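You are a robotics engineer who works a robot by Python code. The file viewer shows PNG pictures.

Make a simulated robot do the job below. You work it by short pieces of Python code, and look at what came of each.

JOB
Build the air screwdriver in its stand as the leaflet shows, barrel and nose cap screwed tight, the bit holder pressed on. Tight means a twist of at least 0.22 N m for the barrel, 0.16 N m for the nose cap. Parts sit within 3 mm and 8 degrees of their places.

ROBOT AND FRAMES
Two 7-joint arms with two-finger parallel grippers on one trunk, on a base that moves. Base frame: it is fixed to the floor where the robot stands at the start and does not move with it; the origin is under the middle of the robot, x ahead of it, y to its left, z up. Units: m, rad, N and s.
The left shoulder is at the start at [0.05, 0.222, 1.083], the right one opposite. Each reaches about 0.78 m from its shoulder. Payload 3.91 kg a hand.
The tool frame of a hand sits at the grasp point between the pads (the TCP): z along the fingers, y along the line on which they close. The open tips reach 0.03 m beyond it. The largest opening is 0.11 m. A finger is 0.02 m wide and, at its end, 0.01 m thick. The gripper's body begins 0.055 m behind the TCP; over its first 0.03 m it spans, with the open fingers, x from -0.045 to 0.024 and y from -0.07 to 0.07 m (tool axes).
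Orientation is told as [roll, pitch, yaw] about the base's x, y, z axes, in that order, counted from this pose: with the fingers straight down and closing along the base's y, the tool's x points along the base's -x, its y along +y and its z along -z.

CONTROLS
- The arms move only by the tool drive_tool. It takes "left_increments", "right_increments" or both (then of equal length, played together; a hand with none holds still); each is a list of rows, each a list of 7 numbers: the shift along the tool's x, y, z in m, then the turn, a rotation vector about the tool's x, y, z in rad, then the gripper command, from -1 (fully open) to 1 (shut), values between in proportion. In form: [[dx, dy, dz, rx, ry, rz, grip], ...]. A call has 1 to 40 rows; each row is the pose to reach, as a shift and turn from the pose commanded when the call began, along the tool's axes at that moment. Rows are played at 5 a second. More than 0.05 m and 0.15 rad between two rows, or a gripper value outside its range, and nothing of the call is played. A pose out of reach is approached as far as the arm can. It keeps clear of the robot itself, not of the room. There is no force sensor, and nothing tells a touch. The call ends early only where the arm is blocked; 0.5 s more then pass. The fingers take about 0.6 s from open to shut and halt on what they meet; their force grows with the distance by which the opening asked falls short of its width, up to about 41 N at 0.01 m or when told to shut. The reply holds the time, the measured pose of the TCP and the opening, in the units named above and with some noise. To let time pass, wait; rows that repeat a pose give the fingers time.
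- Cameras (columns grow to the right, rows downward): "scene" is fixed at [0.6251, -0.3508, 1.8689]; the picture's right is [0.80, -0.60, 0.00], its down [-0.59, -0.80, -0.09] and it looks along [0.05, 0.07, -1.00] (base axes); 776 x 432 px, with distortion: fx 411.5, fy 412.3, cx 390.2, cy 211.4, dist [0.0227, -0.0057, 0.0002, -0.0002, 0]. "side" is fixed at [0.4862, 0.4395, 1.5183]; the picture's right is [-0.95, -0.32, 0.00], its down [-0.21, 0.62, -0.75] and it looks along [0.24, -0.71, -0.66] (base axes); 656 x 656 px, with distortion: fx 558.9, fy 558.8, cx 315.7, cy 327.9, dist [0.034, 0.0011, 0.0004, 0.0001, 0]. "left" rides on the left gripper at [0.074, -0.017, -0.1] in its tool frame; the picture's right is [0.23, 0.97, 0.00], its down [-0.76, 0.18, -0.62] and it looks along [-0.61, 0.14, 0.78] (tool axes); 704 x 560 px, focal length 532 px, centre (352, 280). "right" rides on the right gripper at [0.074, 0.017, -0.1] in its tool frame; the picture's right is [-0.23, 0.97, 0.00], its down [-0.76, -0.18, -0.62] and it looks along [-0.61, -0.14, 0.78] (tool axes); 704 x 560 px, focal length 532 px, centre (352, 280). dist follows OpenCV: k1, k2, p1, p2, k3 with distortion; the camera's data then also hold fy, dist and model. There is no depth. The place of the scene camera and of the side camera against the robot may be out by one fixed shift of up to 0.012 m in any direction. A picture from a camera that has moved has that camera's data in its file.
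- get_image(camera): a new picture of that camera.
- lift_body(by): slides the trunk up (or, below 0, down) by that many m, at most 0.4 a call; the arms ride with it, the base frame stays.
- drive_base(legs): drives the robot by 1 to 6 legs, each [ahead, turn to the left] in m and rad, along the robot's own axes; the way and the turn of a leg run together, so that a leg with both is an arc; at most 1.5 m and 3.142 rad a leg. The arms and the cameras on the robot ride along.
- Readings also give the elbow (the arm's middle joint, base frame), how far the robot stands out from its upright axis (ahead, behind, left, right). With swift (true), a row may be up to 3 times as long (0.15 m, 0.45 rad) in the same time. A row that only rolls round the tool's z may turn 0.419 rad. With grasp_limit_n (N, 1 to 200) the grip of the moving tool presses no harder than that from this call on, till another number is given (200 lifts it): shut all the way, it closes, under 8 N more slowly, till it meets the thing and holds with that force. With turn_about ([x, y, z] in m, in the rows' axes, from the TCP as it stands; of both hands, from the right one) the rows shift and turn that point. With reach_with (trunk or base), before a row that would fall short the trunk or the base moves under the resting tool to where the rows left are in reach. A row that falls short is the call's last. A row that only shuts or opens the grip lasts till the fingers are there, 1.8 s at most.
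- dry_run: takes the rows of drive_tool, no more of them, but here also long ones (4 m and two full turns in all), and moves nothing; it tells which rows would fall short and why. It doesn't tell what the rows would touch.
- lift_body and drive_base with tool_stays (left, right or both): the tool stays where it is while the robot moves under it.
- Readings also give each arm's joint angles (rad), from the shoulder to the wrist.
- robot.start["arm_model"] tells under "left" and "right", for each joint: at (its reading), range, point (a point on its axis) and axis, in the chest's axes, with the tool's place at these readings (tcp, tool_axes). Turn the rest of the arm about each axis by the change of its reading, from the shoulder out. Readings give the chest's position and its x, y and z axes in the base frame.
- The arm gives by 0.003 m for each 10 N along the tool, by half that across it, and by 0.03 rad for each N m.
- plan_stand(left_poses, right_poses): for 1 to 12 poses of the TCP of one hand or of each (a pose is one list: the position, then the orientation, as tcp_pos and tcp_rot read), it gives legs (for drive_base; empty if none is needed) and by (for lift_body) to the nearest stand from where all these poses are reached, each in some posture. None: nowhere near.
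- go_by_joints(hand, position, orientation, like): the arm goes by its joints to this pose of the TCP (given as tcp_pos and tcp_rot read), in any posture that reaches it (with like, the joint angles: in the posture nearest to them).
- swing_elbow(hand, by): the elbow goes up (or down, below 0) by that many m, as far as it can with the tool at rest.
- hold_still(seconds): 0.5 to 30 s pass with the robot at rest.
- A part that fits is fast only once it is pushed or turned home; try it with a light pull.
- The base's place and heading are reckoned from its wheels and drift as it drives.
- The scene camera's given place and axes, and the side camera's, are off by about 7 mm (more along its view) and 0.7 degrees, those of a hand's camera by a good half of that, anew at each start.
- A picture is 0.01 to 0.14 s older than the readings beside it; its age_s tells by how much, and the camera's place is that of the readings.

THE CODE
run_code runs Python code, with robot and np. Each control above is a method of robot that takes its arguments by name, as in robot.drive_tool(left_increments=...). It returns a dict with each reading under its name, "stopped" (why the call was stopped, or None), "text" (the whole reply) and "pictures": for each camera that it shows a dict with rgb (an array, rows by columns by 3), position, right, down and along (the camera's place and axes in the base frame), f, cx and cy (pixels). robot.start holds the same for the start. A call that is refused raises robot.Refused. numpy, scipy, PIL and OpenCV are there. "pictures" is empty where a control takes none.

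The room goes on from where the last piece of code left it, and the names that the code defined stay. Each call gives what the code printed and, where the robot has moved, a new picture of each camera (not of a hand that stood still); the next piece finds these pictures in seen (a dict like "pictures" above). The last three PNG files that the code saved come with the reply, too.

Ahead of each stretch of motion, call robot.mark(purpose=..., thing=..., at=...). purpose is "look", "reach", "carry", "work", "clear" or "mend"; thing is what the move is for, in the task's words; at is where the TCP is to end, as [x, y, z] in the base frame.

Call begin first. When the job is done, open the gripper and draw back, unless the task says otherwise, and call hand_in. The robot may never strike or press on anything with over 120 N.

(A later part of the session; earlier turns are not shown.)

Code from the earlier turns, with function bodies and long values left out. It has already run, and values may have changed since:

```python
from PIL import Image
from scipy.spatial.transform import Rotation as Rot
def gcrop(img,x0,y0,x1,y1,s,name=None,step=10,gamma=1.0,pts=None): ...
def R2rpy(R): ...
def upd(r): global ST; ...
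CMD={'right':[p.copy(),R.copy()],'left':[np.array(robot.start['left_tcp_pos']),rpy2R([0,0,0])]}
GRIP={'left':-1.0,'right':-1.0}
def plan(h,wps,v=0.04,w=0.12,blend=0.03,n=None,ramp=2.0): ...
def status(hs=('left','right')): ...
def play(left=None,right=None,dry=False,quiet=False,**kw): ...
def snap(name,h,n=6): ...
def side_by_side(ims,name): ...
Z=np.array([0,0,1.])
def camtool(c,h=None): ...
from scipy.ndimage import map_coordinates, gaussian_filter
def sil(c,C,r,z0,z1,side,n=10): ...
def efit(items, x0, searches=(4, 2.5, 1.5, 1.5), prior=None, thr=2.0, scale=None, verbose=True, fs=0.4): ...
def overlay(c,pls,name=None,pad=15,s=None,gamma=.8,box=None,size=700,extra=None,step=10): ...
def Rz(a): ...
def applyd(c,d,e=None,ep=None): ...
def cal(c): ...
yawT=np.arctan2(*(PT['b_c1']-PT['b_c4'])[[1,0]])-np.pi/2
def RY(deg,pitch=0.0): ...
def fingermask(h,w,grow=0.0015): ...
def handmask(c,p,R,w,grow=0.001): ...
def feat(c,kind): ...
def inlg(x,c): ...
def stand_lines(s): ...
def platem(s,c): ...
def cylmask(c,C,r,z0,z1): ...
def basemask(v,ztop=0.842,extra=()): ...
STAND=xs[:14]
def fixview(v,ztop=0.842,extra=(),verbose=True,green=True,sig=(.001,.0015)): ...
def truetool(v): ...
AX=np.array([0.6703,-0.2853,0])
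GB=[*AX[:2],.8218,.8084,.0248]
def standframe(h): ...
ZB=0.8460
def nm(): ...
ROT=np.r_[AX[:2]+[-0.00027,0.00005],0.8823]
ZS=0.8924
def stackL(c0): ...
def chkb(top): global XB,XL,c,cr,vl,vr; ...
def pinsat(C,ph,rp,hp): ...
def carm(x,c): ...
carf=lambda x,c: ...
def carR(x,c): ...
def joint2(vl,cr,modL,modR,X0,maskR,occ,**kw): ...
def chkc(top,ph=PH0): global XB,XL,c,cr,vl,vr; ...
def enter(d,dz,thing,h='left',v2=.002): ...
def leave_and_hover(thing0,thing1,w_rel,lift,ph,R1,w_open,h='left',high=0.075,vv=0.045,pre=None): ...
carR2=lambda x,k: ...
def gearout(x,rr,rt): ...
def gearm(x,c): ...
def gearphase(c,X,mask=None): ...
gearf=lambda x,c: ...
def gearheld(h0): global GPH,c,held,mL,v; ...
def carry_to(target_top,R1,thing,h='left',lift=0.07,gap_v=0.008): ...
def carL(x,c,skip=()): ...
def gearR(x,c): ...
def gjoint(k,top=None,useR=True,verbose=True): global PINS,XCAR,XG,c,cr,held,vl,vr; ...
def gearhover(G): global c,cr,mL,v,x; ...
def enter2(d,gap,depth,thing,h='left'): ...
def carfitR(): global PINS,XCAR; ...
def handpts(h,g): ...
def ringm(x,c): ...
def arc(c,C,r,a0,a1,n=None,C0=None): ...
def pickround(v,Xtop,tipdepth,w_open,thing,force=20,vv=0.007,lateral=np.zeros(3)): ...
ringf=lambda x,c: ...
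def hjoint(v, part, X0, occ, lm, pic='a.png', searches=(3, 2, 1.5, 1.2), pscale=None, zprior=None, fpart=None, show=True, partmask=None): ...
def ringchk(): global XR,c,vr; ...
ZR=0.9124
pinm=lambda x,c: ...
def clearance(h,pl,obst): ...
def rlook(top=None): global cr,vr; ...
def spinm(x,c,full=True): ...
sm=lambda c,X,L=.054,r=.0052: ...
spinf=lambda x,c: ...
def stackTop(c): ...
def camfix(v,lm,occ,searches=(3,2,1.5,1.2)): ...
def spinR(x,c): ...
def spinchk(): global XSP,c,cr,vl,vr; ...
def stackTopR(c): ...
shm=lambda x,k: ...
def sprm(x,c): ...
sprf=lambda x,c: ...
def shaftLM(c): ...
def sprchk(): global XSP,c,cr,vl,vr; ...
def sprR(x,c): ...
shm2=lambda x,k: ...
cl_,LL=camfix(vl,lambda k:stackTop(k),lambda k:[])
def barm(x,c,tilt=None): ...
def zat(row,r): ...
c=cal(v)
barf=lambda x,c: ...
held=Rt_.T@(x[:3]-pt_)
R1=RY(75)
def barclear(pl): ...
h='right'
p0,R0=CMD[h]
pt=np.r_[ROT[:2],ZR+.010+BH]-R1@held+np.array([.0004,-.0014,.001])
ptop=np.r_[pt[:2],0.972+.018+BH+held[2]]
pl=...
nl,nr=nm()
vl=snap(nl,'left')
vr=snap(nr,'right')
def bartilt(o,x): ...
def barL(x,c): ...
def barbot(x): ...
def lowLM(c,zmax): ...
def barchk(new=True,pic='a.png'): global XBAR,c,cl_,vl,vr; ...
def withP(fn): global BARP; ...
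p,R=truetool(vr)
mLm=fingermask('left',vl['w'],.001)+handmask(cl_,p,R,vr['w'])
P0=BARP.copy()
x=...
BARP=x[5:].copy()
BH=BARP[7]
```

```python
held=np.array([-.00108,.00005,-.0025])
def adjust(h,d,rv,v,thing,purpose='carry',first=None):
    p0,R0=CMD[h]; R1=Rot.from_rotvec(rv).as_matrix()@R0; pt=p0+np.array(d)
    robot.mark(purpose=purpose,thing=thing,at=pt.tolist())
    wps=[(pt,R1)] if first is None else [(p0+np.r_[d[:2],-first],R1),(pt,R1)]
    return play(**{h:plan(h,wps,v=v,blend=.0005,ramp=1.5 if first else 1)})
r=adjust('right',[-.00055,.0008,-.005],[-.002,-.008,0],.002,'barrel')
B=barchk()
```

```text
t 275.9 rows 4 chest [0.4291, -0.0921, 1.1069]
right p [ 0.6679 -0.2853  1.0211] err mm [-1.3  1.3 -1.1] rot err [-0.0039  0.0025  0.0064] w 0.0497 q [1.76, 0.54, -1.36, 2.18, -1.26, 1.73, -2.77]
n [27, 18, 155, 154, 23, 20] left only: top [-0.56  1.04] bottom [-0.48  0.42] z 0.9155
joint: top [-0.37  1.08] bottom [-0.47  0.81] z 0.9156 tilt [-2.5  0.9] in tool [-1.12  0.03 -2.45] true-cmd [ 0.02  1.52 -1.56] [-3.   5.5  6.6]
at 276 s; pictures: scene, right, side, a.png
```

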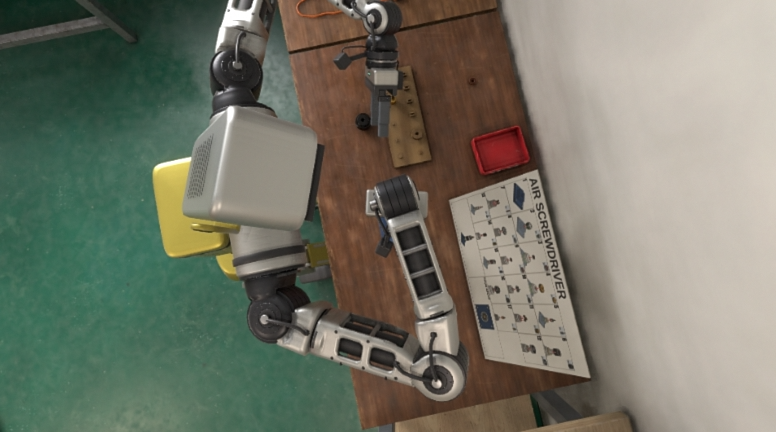

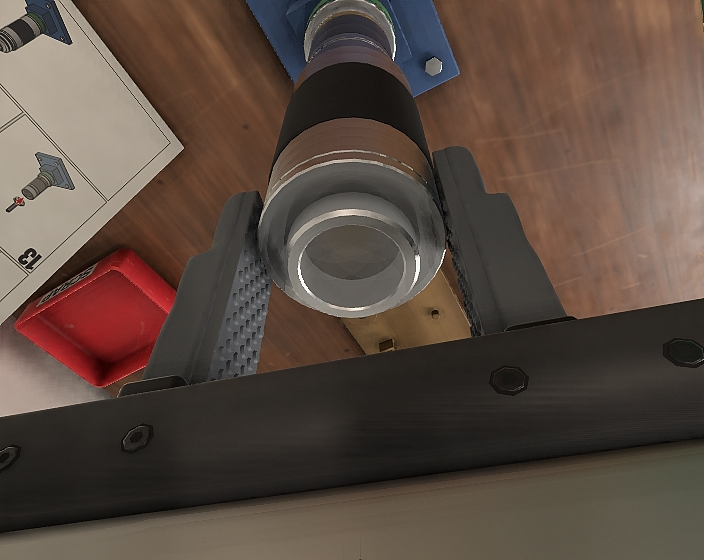

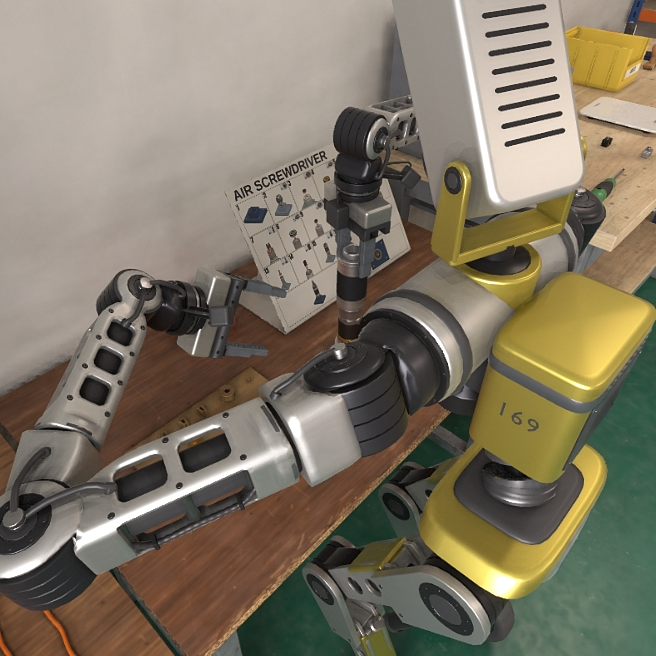

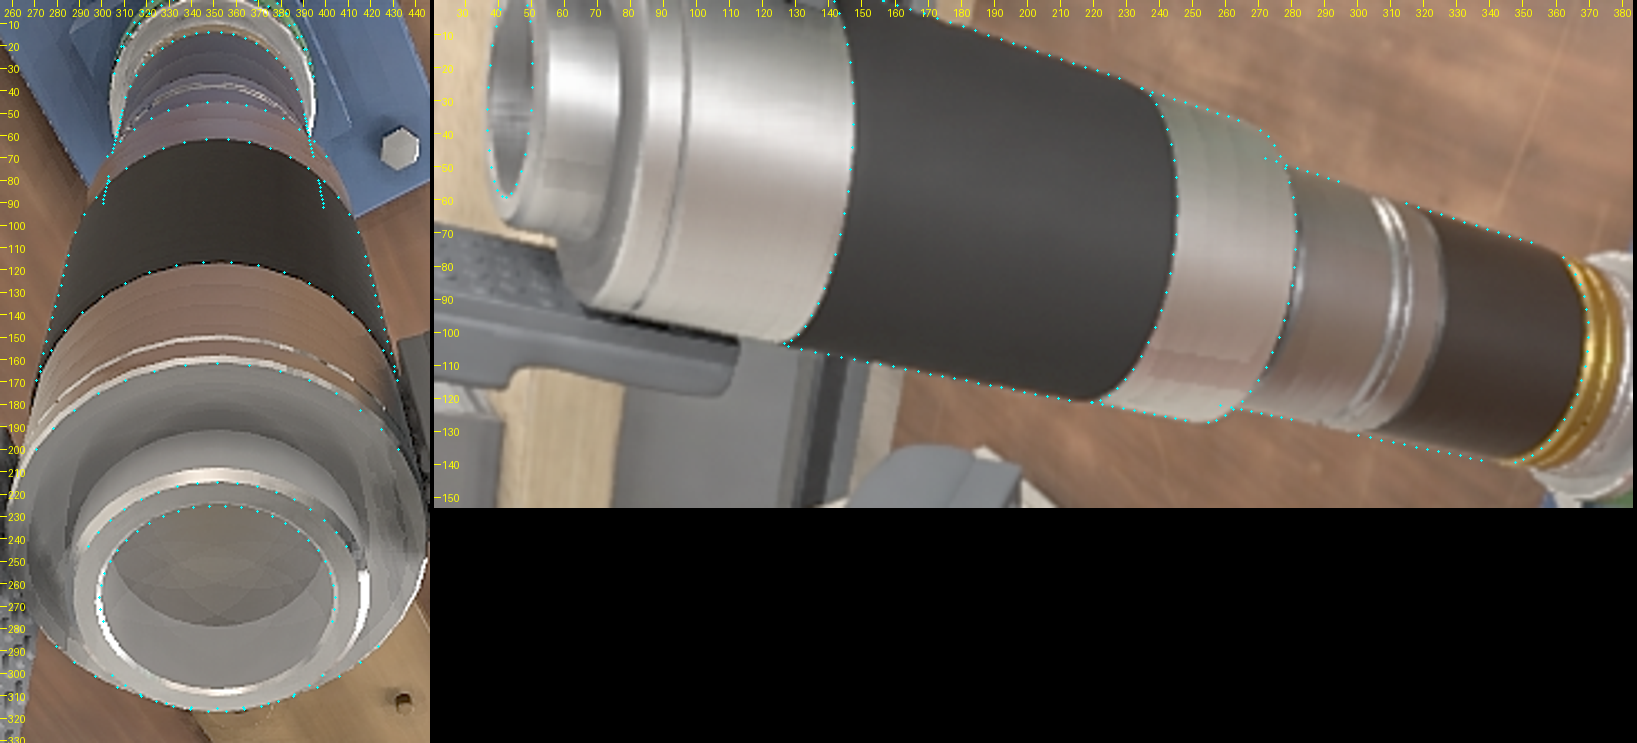

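```python
r=adjust('right',[.0003,-.0009,-.0075],[.0015,0,0],[.001,.0016],'barrel',first=.001)
B=barchk()
```

```text
t 277.7 rows 7 chest [0.4291, -0.092, 1.1069]
right p [ 0.6666 -0.2848  1.0127] err mm [-2.9  2.7 -2. ] rot err [-0.0054  0.0025  0.0064] w 0.0497 q [1.74, 0.55, -1.37, 2.2, -1.29, 1.72, -2.77]
n [28, 18, 156, 160, 19, 24] left only: top [-0.72  0.  ] bottom [-0.87 -0.45] z 0.9067
joint: top [-0.62  0.21] bottom [-0.8 -0.1] z 0.9069 tilt [-2.9  1.6] in tool [-1.15  0.01 -2.39] true-cmd [-0.56  1.53 -2.7 ] [-4.3  5.6  6. ]
at 278 s; pictures: scene, right, side, a.png
```

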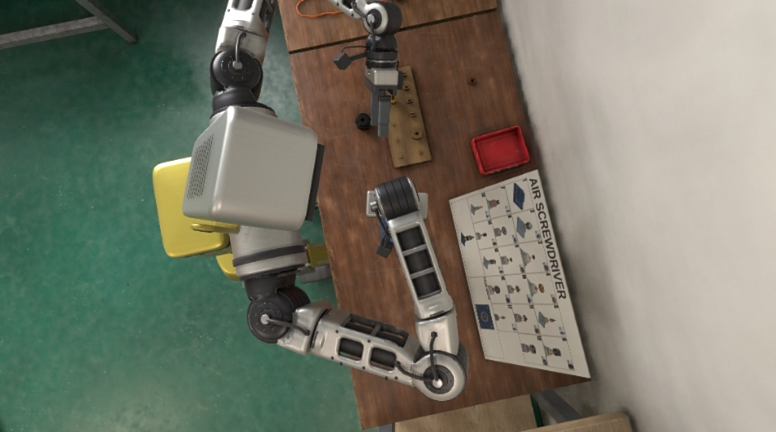

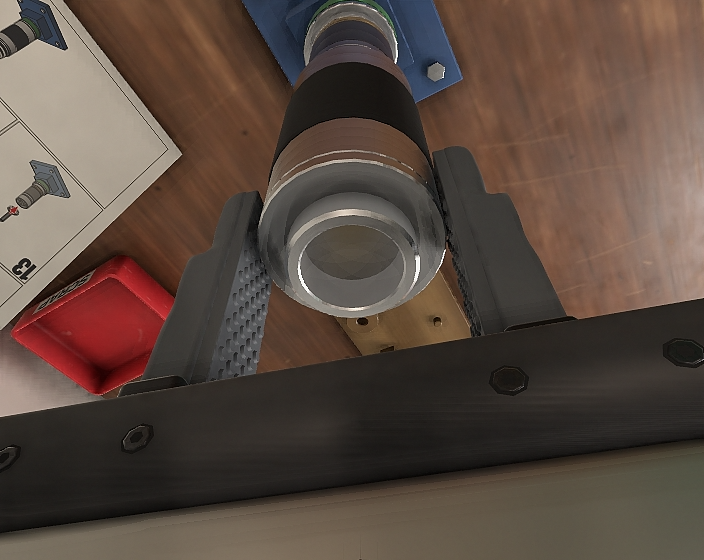

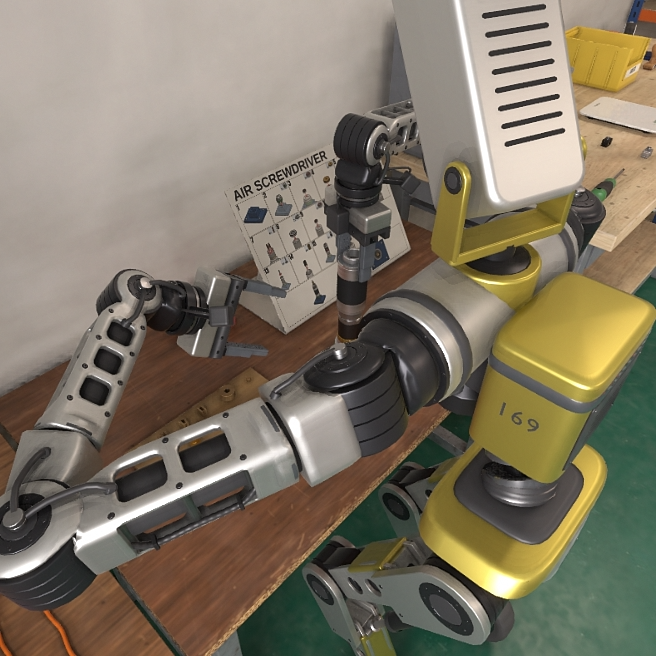

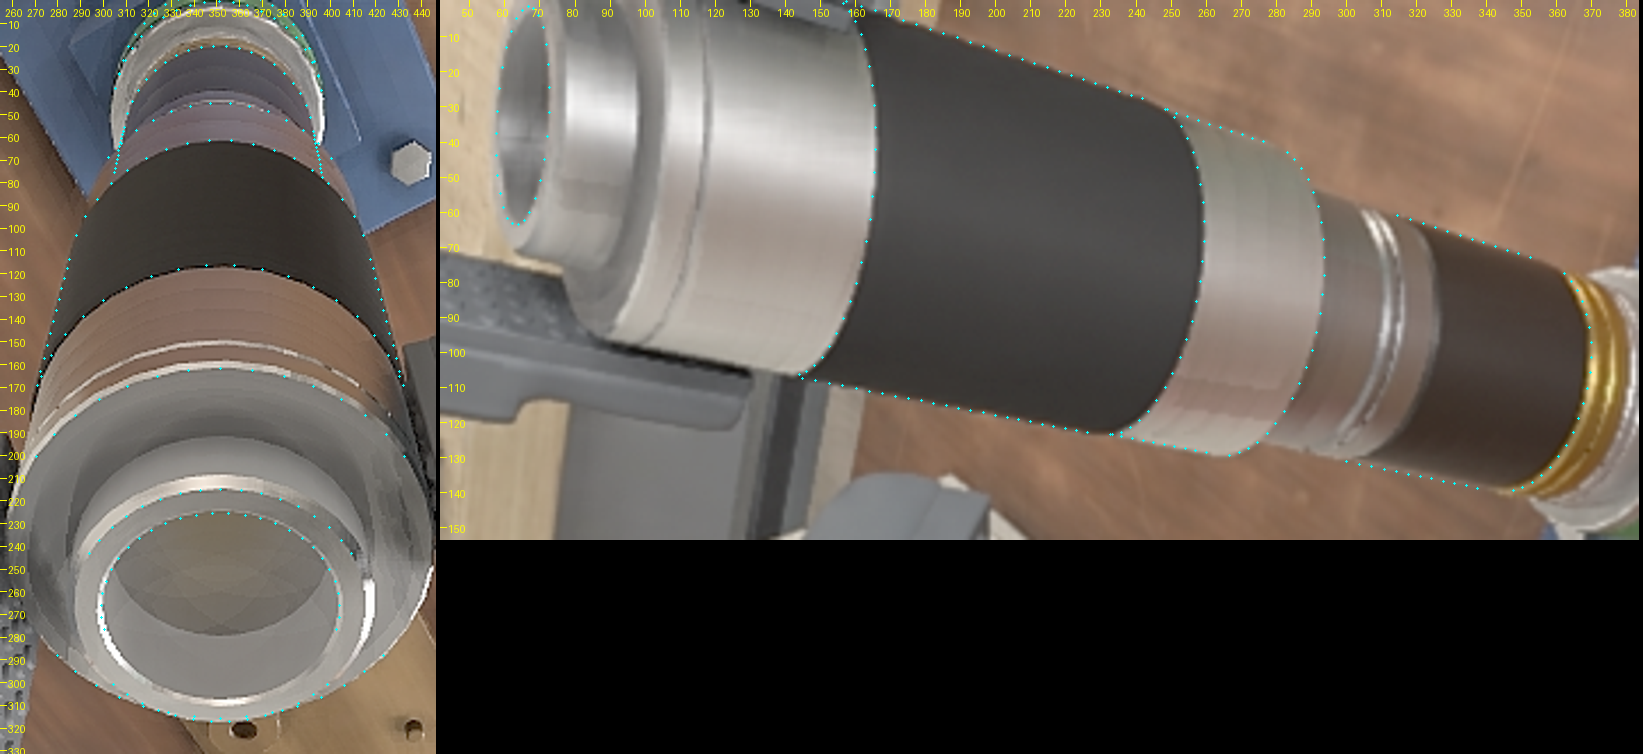

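```python
r=adjust('right',[.0006,-.0001,-.036],[.002,-.001,0],[.002,.005],'barrel',first=.005)
B=barchk()
```

```text
t 280.2 rows 11 chest [0.4291, -0.092, 1.1069]
right p [ 0.6678 -0.286   0.9778] err mm [-2.3  1.6 -0.9] rot err [-0.0015  0.0012 -0.0006] w 0.0497 q [1.66, 0.56, -1.43, 2.24, -1.4, 1.67, -2.76]
n [31, 24, 154, 161, 0, 36] left only: top [-0.57 -1.85] bottom [-0.02 -1.07] z 0.871
joint: top [-0.17 -0.45] bottom [ 0.23 -0.06] z 0.8718 tilt [ 3.5 -3.7] in tool [-1.17  0.01 -2.35] true-cmd [-0.72  0.99 -1.76] [ 0.1  2.2 -1.6]
at 280 s; pictures: scene, right, side, a.png
```

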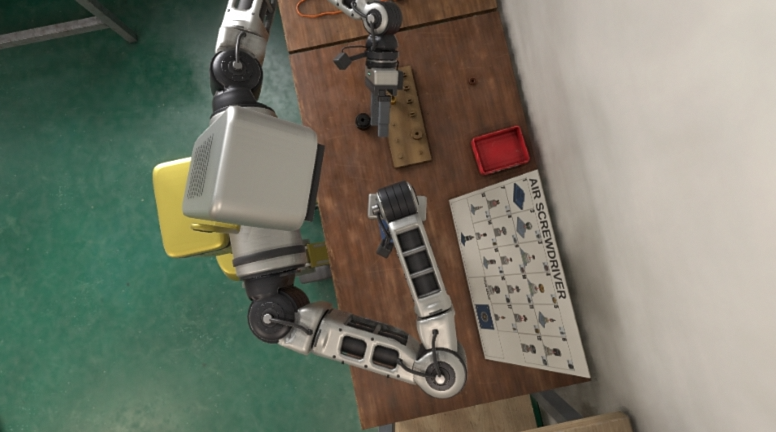

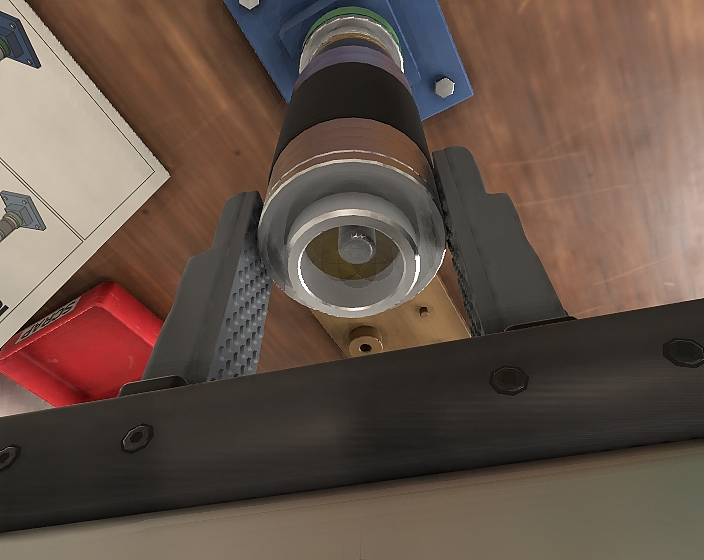

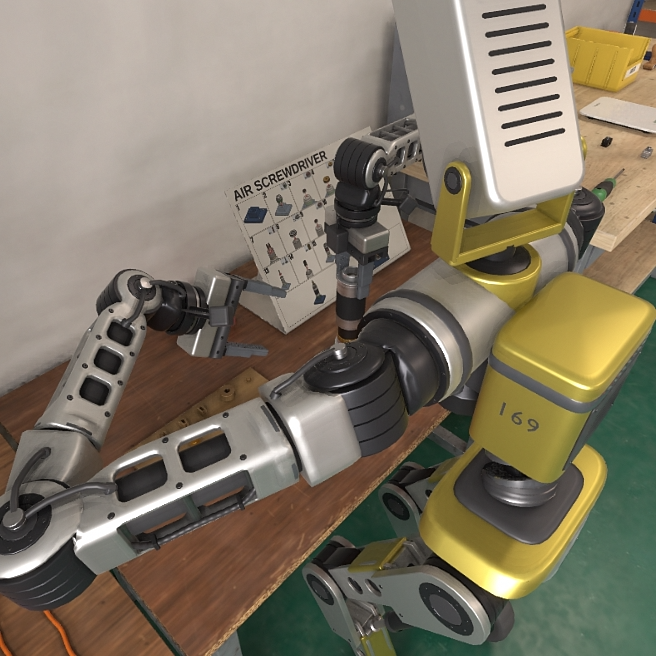

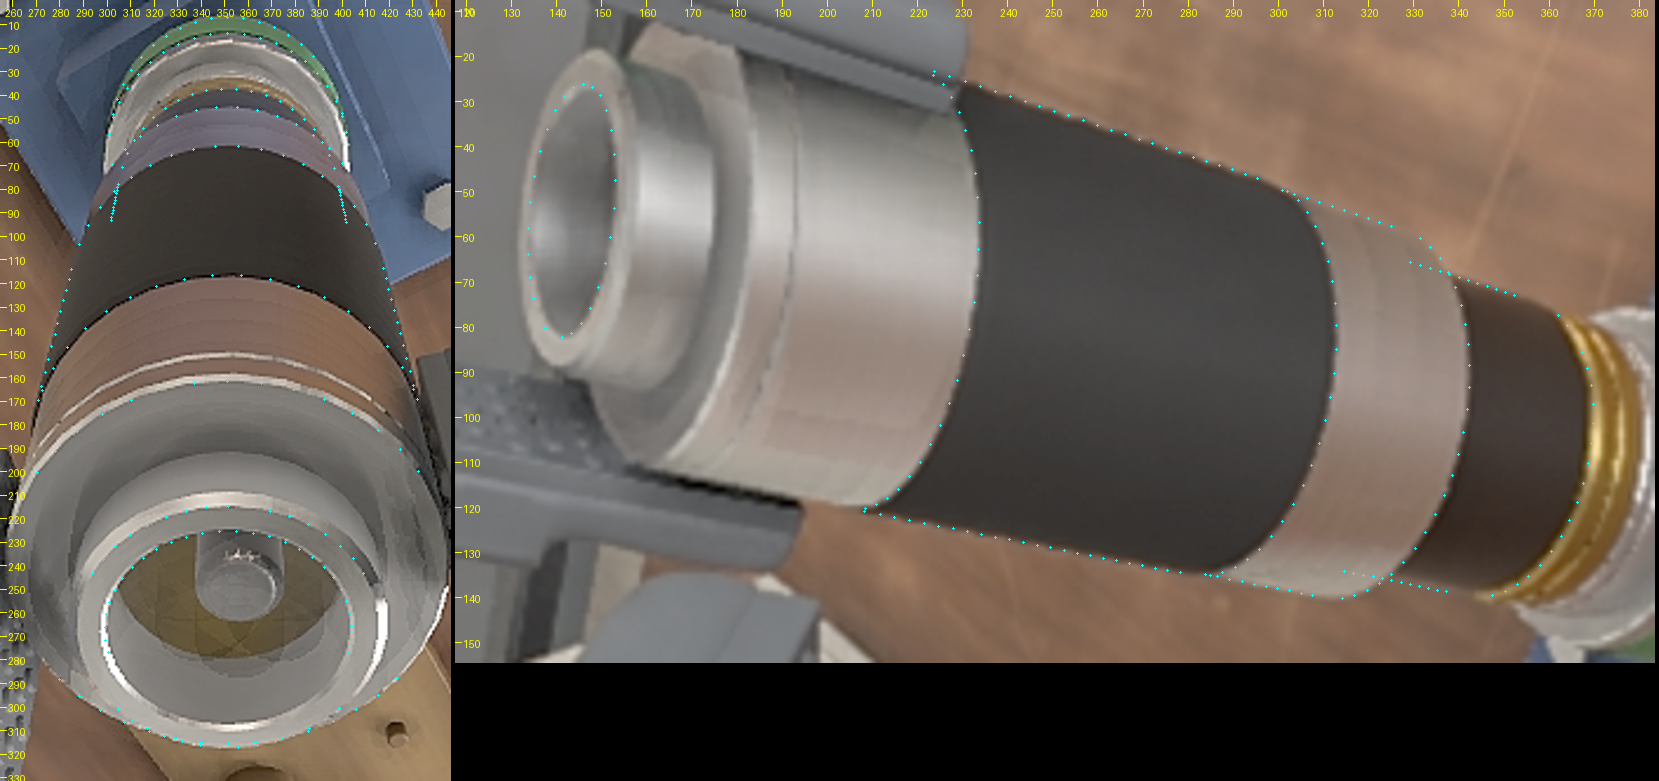

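```python
r=adjust('right',[.0001,.0002,-.0335],[-.002,.002,0],[.003,.005],'barrel',first=.005)
B=barchk()
```

```text
t 282.3 rows 9 chest [0.4291, -0.0921, 1.1069]
right p [ 0.668  -0.2856  0.9426] err mm [-2.2  1.8 -2.6] rot err [-0.0011  0.0005 -0.0006] w 0.0497 q [1.59, 0.56, -1.49, 2.25, -1.5, 1.63, -2.75]
n [34, 30, 147, 155, 27] left only: top [-0.4  -1.69] bottom [-0.1  -0.02] z 0.8378
joint: top [0.11 0.29] bottom [0.12 0.66] z 0.8389 tilt [ 3.5 -0.1] in tool [-1.17 -0.02 -2.3 ] true-cmd [-0.57  1.54 -1.04] [ 1.3  2.5 -0.9]
at 282 s; pictures: scene, right, side, a.png
```

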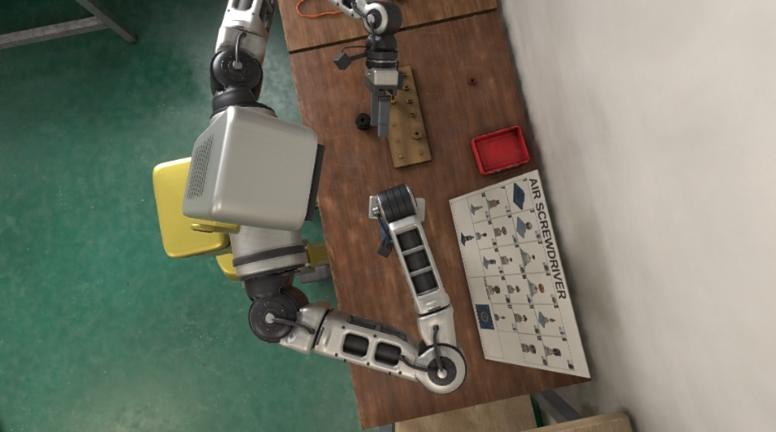

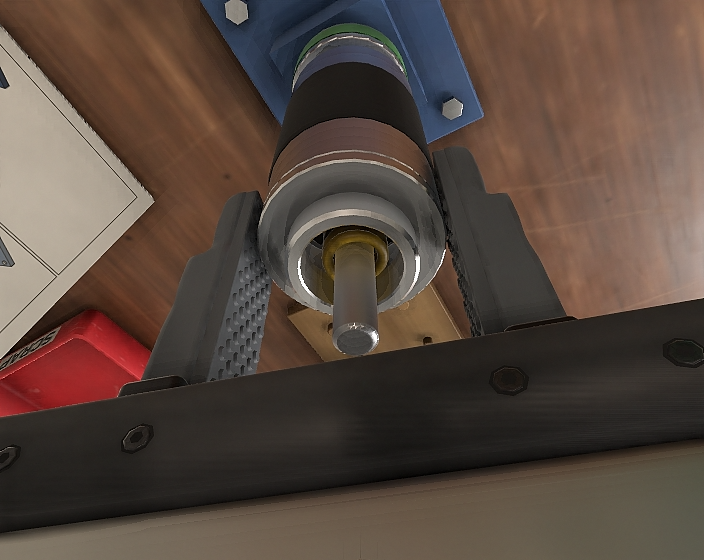

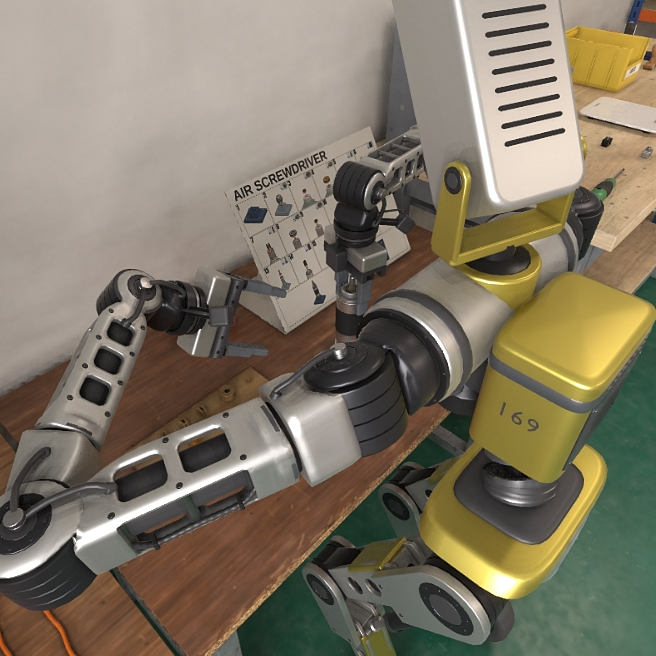

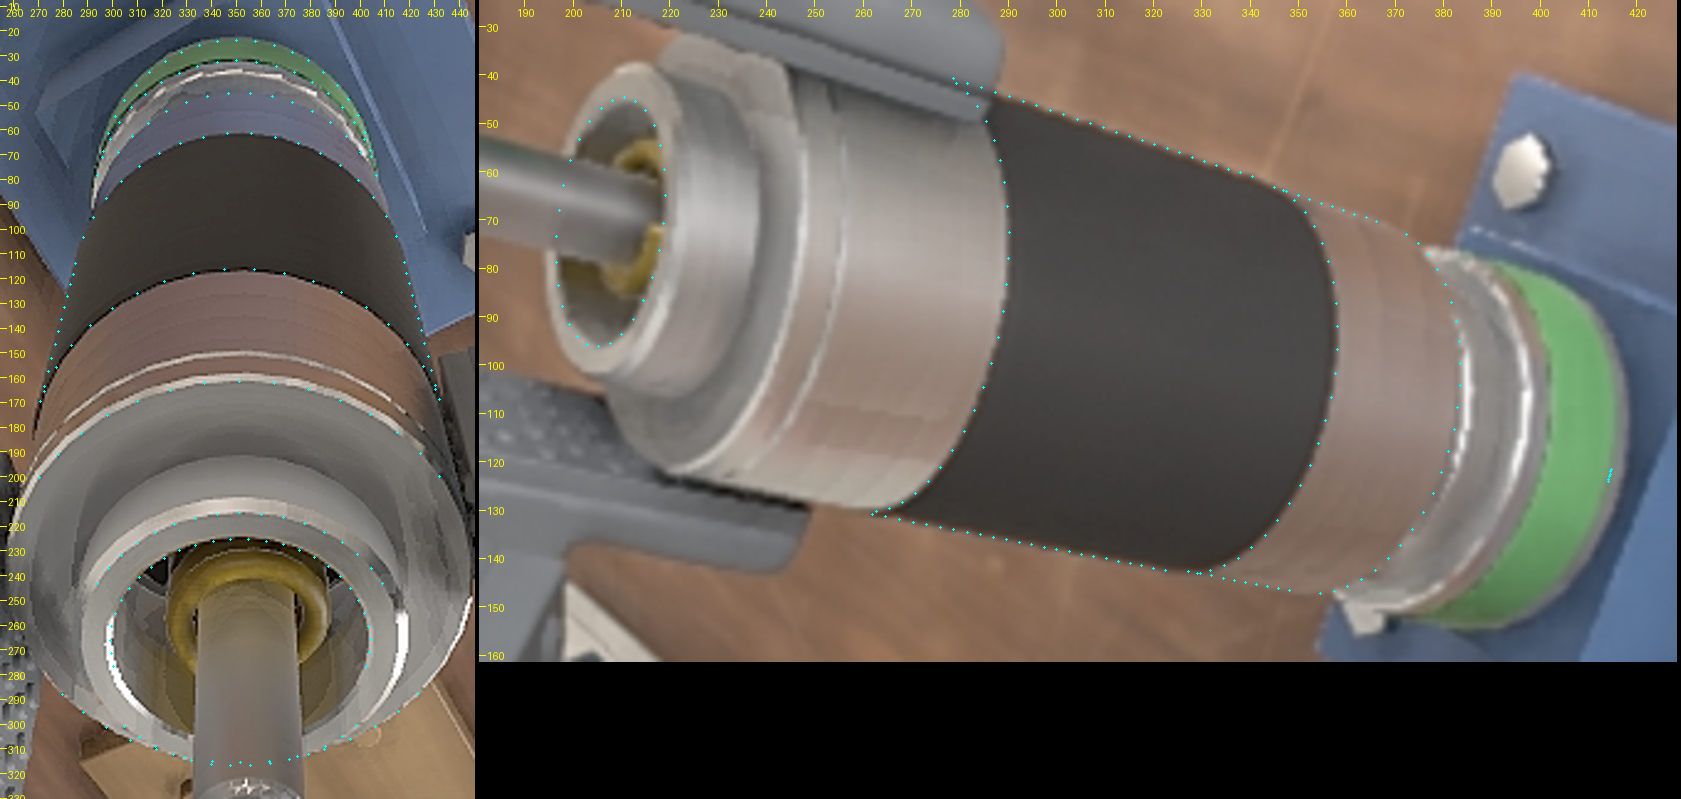

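```python
r=adjust('right',[0,-.0003,-.0075],[-.0015,0,0],[.0015,.002],'barrel',first=.001)
B=barchk()
```

```text
t 283.8 rows 6 chest [0.4291, -0.092, 1.1069]
right p [ 0.669  -0.2872  0.9348] err mm [-1.2  0.5 -2.9] rot err [-0.0026  0.0031 -0.0026] w 0.0497 q [1.58, 0.56, -1.5, 2.25, -1.52, 1.62, -2.75]
n [29, 36, 148, 154, 12] left only: top [-0.17 -2.58] bottom [-0.06 -1.26] z 0.8296
joint: top [ 0.51 -0.2 ] bottom [ 0.22 -0.28] z 0.831 tilt [-0.8  2.6] in tool [-1.03 -0.02 -2.38] true-cmd [-0.1   1.45 -1.51] [-3.1  7.9 -2.1]
at 284 s; pictures: scene, right, side, a.png
```

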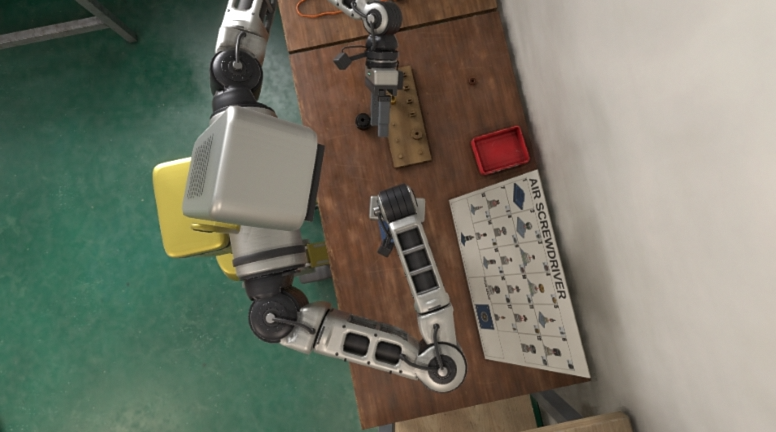

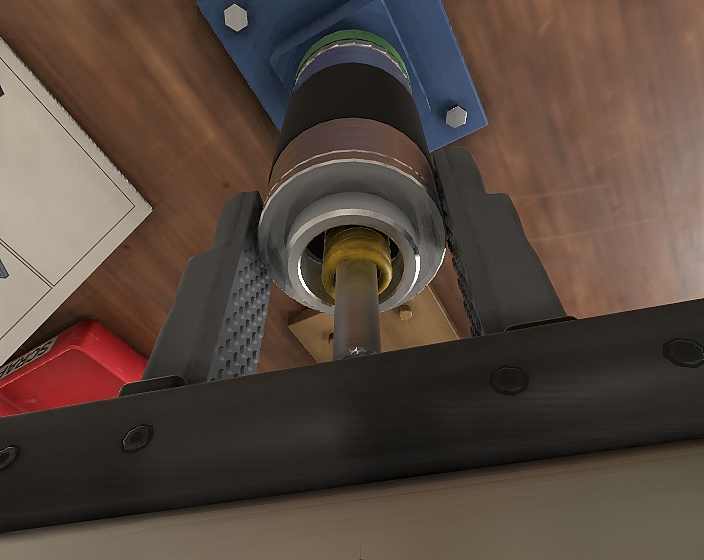

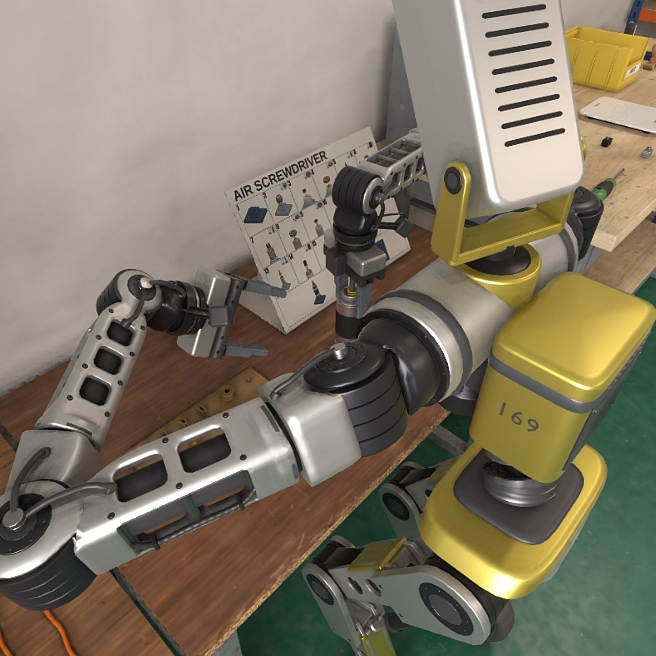

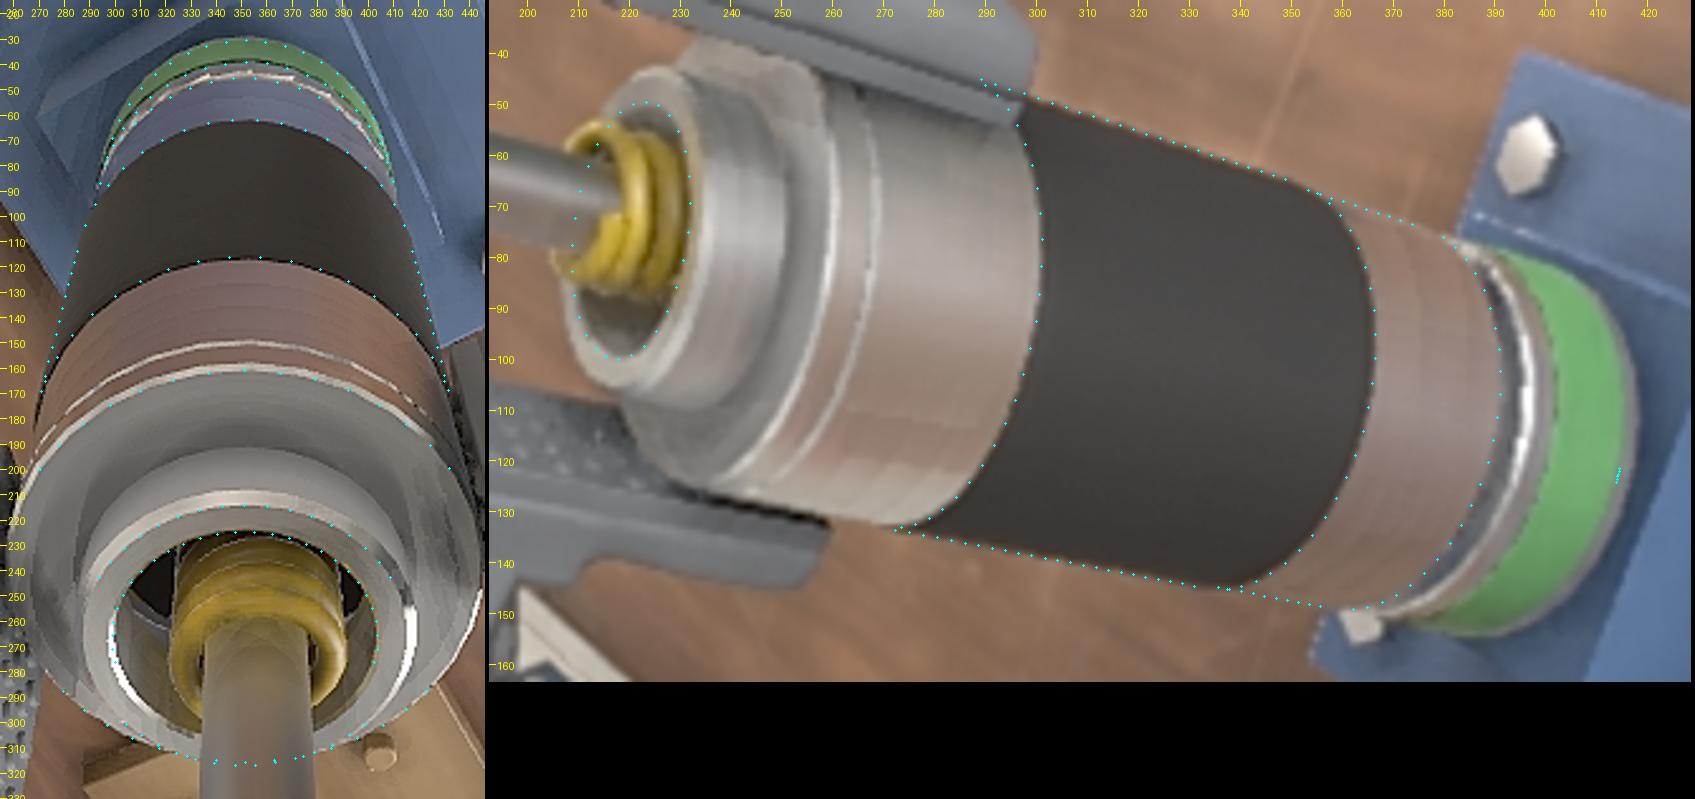

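```python
def edgecol(img,rows,c0,c1,sign,chan=None):
    g=gaussian_filter(img.astype(float),(0.7,0.7,0)); g=g.mean(-1) if chan is None else chan(g); o=[]
    for rr in rows:
        d=np.gradient(g[rr])[c0:c1]*sign; i=int(d[1:-1].argmax())+1; a,b,cc=d[i-1:i+2]; o.append(c0+i+.5*(a-cc)/(a-2*b+cc))
    return float(np.mean(o))
def barz(vl,c1=301,c2=366):
    im=vl['rgb']; gr=lambda g:g[...,1]-(g[...,0]+g[...,2])/2
    a=edgecol(im,range(76,88),c1-7,c1+12,-1); b=edgecol(im,range(90,102),c2-6,c2+9,1); gcol=edgecol(im,range(104,116),397,408,1,gr)
    return a,b,gcol
print(barz(vl)); ZH=[(CMD['right'][0][2],)+barz(vl)]
r=adjust('right',[0,0,-.004],[0,0,0],.0012,'barrel')
B=barchk(); ZH.append((CMD['right'][0][2],)+barz(vl)); print(np.round(ZH,4))
```

```text
(300.7648678293042, 366.44309969522413, 401.77611132223643)
t 285.1 rows 5 chest [0.4289, -0.0919, 1.107]
right p [ 0.6684 -0.2853  0.935 ] err mm [-1.8  2.4  1.3] rot err [-0.0046  0.0008 -0.0016] w 0.0497 q [1.58, 0.56, -1.51, 2.25, -1.53, 1.63, -2.75]
n [28, 36, 149, 154, 11] left only: top [-0.32 -1.69] bottom [-0.1  -0.93] z 0.8296
joint: top [0.31 0.49] bottom [ 0.17 -0.03] z 0.831 tilt [-4.8  1.3] in tool [-1.12  0.   -2.33] true-cmd [-0.34  2.05  2.49] [-5.2  4.9 -1.7]
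[[  0.9377 300.7649 366.4431 401.7761]
 [  0.9337 301.5089 367.0516 401.9796]]
at 285 s; pictures: scene, side, a.png
```

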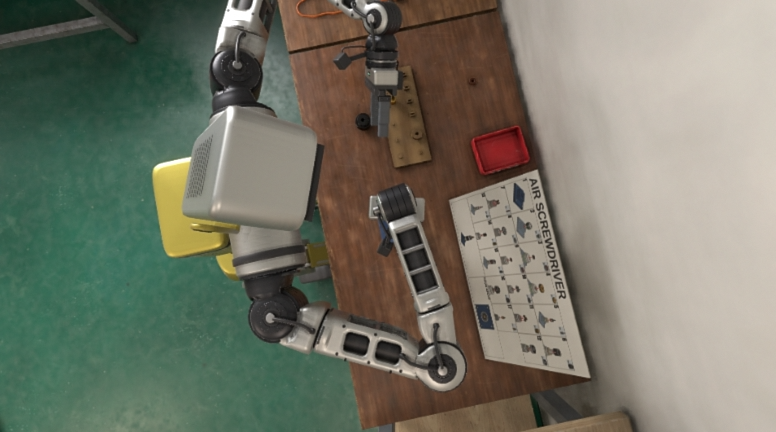

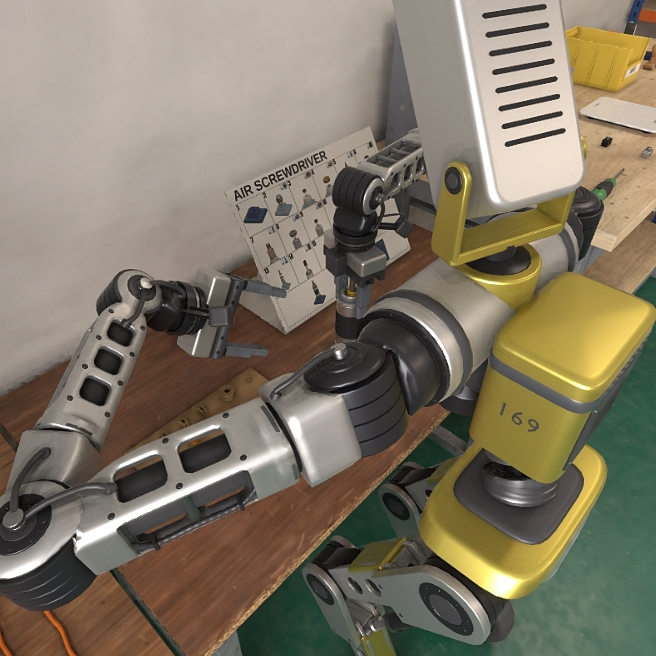

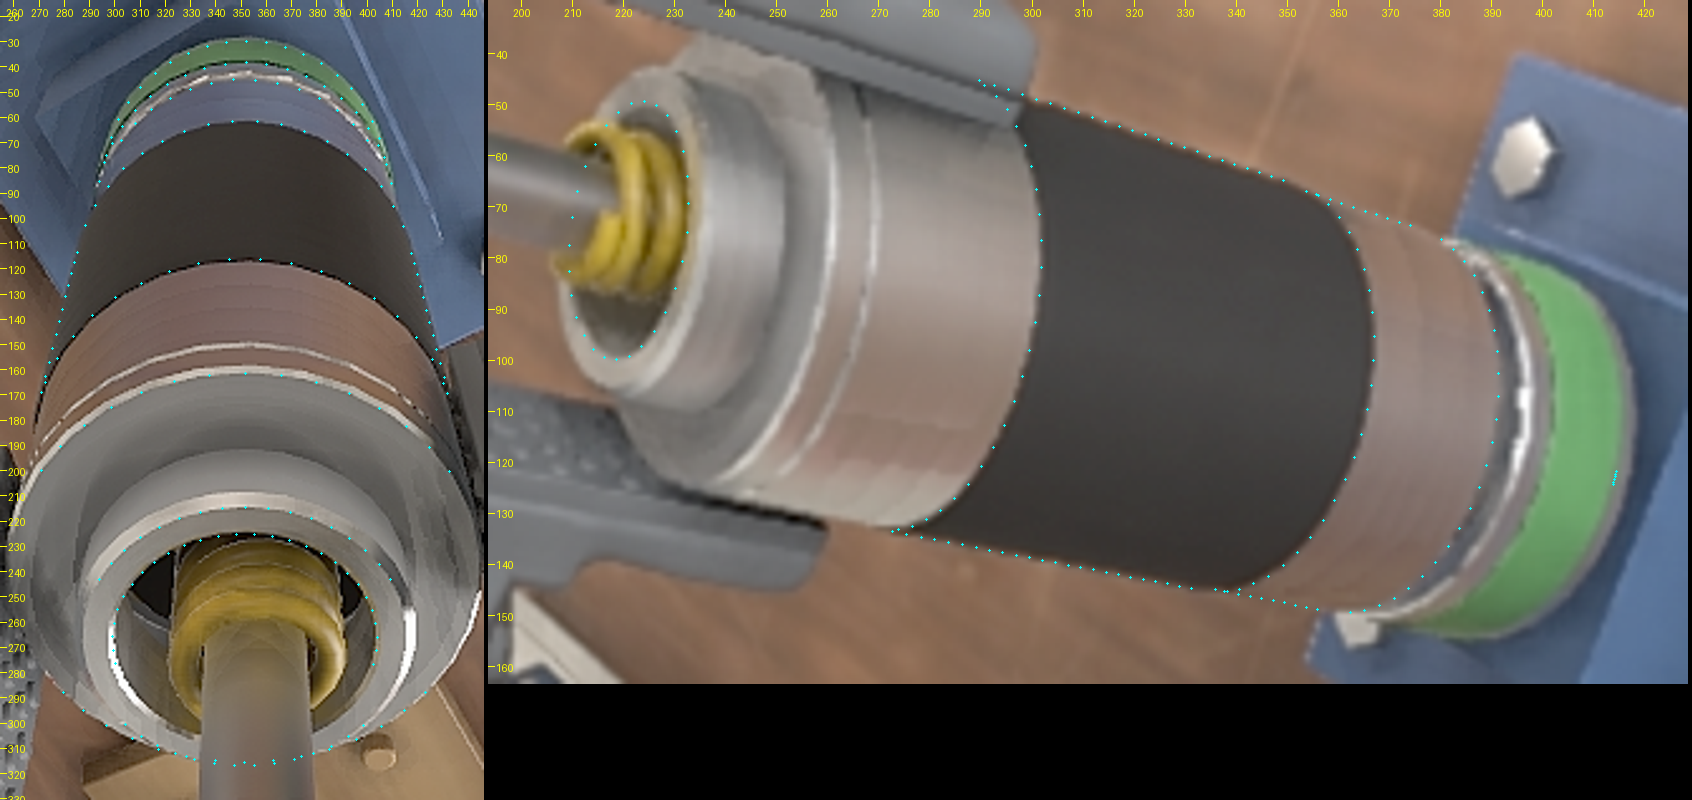

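```python
def twist(h,ang,axis_tool,step=0.24,dz=0.0,force=None,ramp=1.5,thing='barrel'):
    # clockwise seen from above by ang (rad) about the held part's own axis
    p0,R0=CMD[h]; N=int(np.ceil(abs(ang)/step+ramp)); ta=min(ramp,N/2); tt=np.arange(1,N+1.0); vm=1/(N-ta)
    ss=np.where(tt<ta,.5*vm*tt**2/ta,np.where(tt<=N-ta,vm*(tt-ta/2),1-.5*vm*(N-tt)**2/ta))
    a=np.array([axis_tool[0],axis_tool[1],0.]); rows=[[0.,0.,float(dz*s),0.,0.,float(ang*s),float(GRIP[h])] for s in ss]
    R1=R0@Rz(ang); p1=p0+R0@(a+[0,0,dz])-R1@a
    robot.mark(purpose='work',thing=thing,at=p1.tolist())
    kw={} if force is None else dict(grasp_limit_n=force)
    r=upd(robot.drive_tool(**{h+'_increments':rows},turn_about=a.tolist(),**kw))
    CMD[h]=[p1,R1]
    if r['stopped']: print('STOPPED',r['stopped'],r['text'])
    print('t',r['time'],'rows',N,'yaw',np.degrees(R2rpy(R1)[2]-yawT).round(1)); status([h]); return r
r=twist('right',np.pi,held,force=16)
vl=snap(nm()[0],'left'); ZH.append((CMD['right'][0][2],)+barz(vl)); print(np.round(ZH,4))
gcrop(vl['rgb'],190,20,430,170,5,'a.png',gamma=.7)
```

```text
t 288.4 rows 15 yaw -105.0
right p [ 0.6693 -0.2846  0.9325] err mm [-2.2  1.4 -1.2] rot err [0.0053 0.0016 0.003 ] w 0.0498 q [1.56, 0.56, -1.49, 2.25, -1.54, 1.63, 0.38]
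[[  0.9377 300.7649 366.4431 401.7761]
 [  0.9337 301.5089 367.0516 401.9796]
 [  0.9337 302.3954 367.7265 401.9694]]
at 288 s; pictures: scene, right, side, a.png
```

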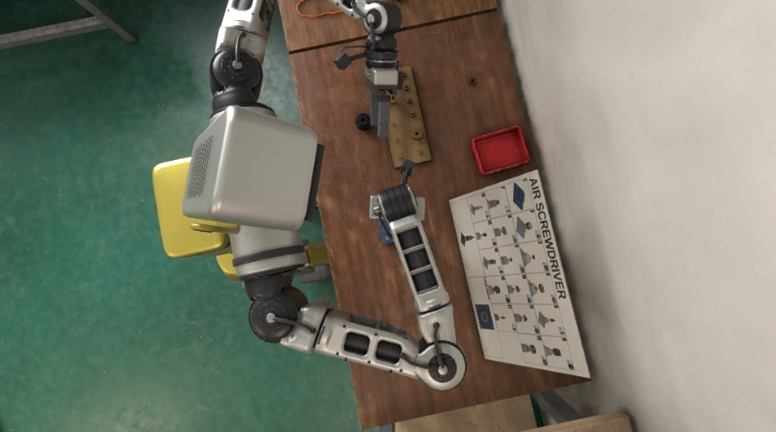

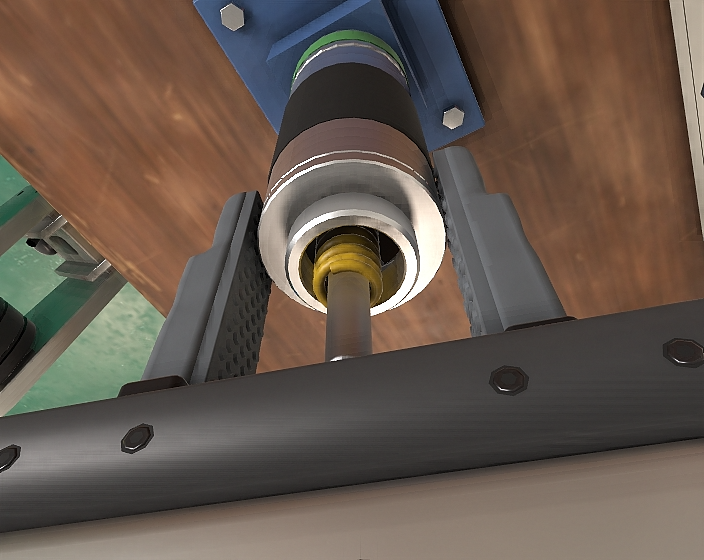

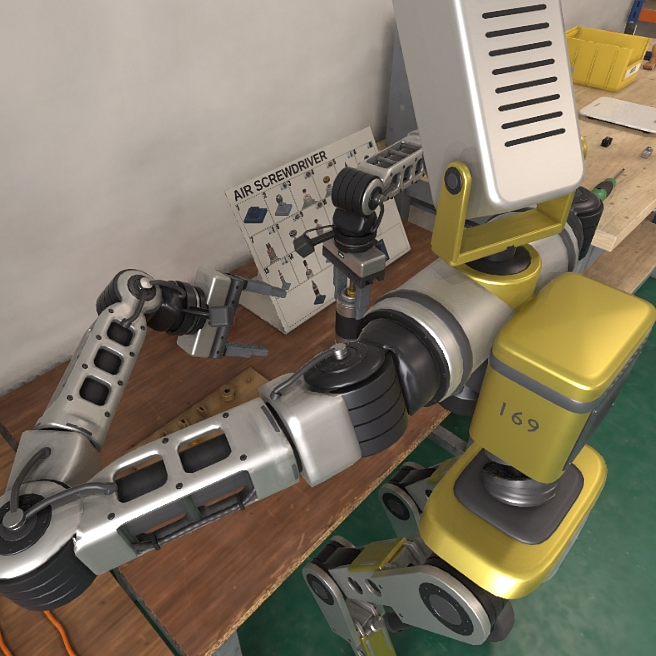

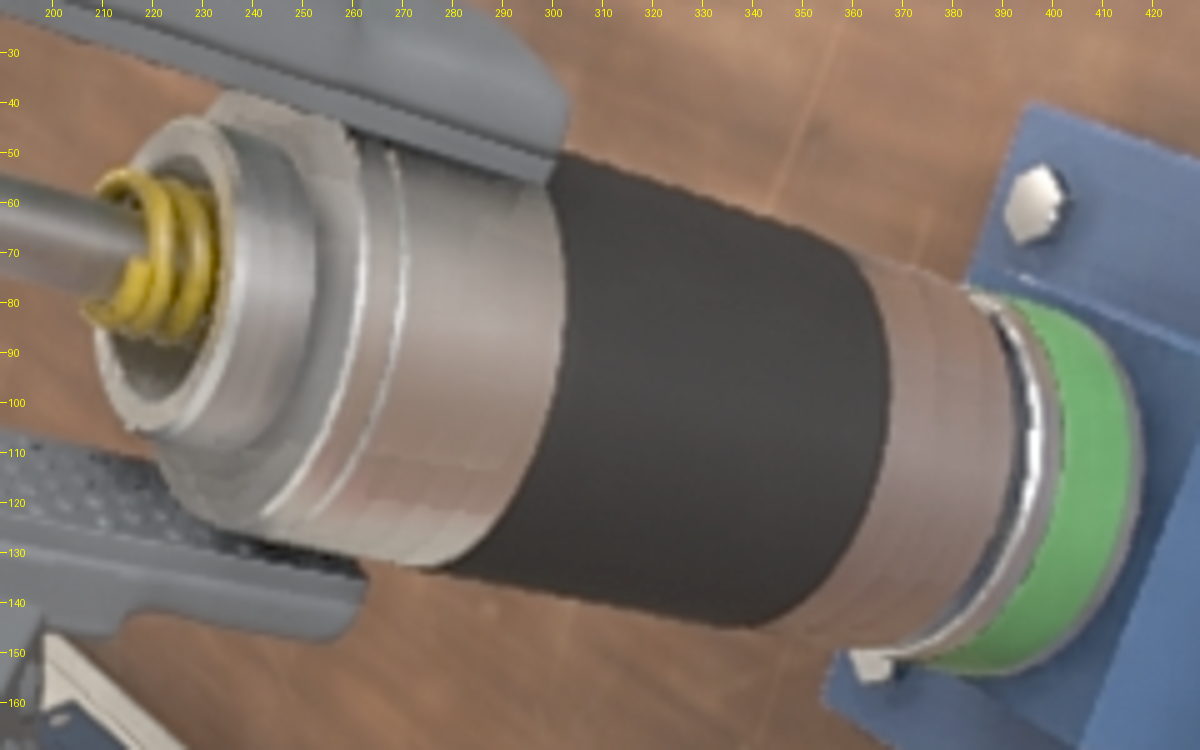

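```python
r=twist('right',2.52,held)
vl=snap(nm()[0],'left'); ZH.append((CMD['right'][0][2],)+barz(vl)); print(np.round(ZH,4))
vr=snap(nm()[1],'right'); fixview(vr,0.847,extra=[cylmask(cal(vr),AX,.028,.83,.95)],green=False)
gcrop(vl['rgb'],190,20,430,170,5,'a.png',gamma=.7)
```

```text
t 291.0 rows 12 yaw 110.6
right p [ 0.6691 -0.2868  0.9329] err mm [-1.8  1.2 -0.8] rot err [-0.0053  0.0035  0.0018] w 0.0498 q [1.68, 0.56, -1.61, 2.25, -1.48, 1.54, 2.9]
[[  0.9377 300.7649 366.4431 401.7761]
 [  0.9337 301.5089 367.0516 401.9796]
 [  0.9337 302.3954 367.7265 401.9694]
 [  0.9337 303.4865 368.4699 402.0023]]
fix right [ 0.4 -1.  -1.  -0.4 -0.2  0.5] n [33, 3] true-cmd [-0.94  1.76  0.74] [-5.4  4.6  3.4]
at 291 s; pictures: scene, right, side, a.png
```

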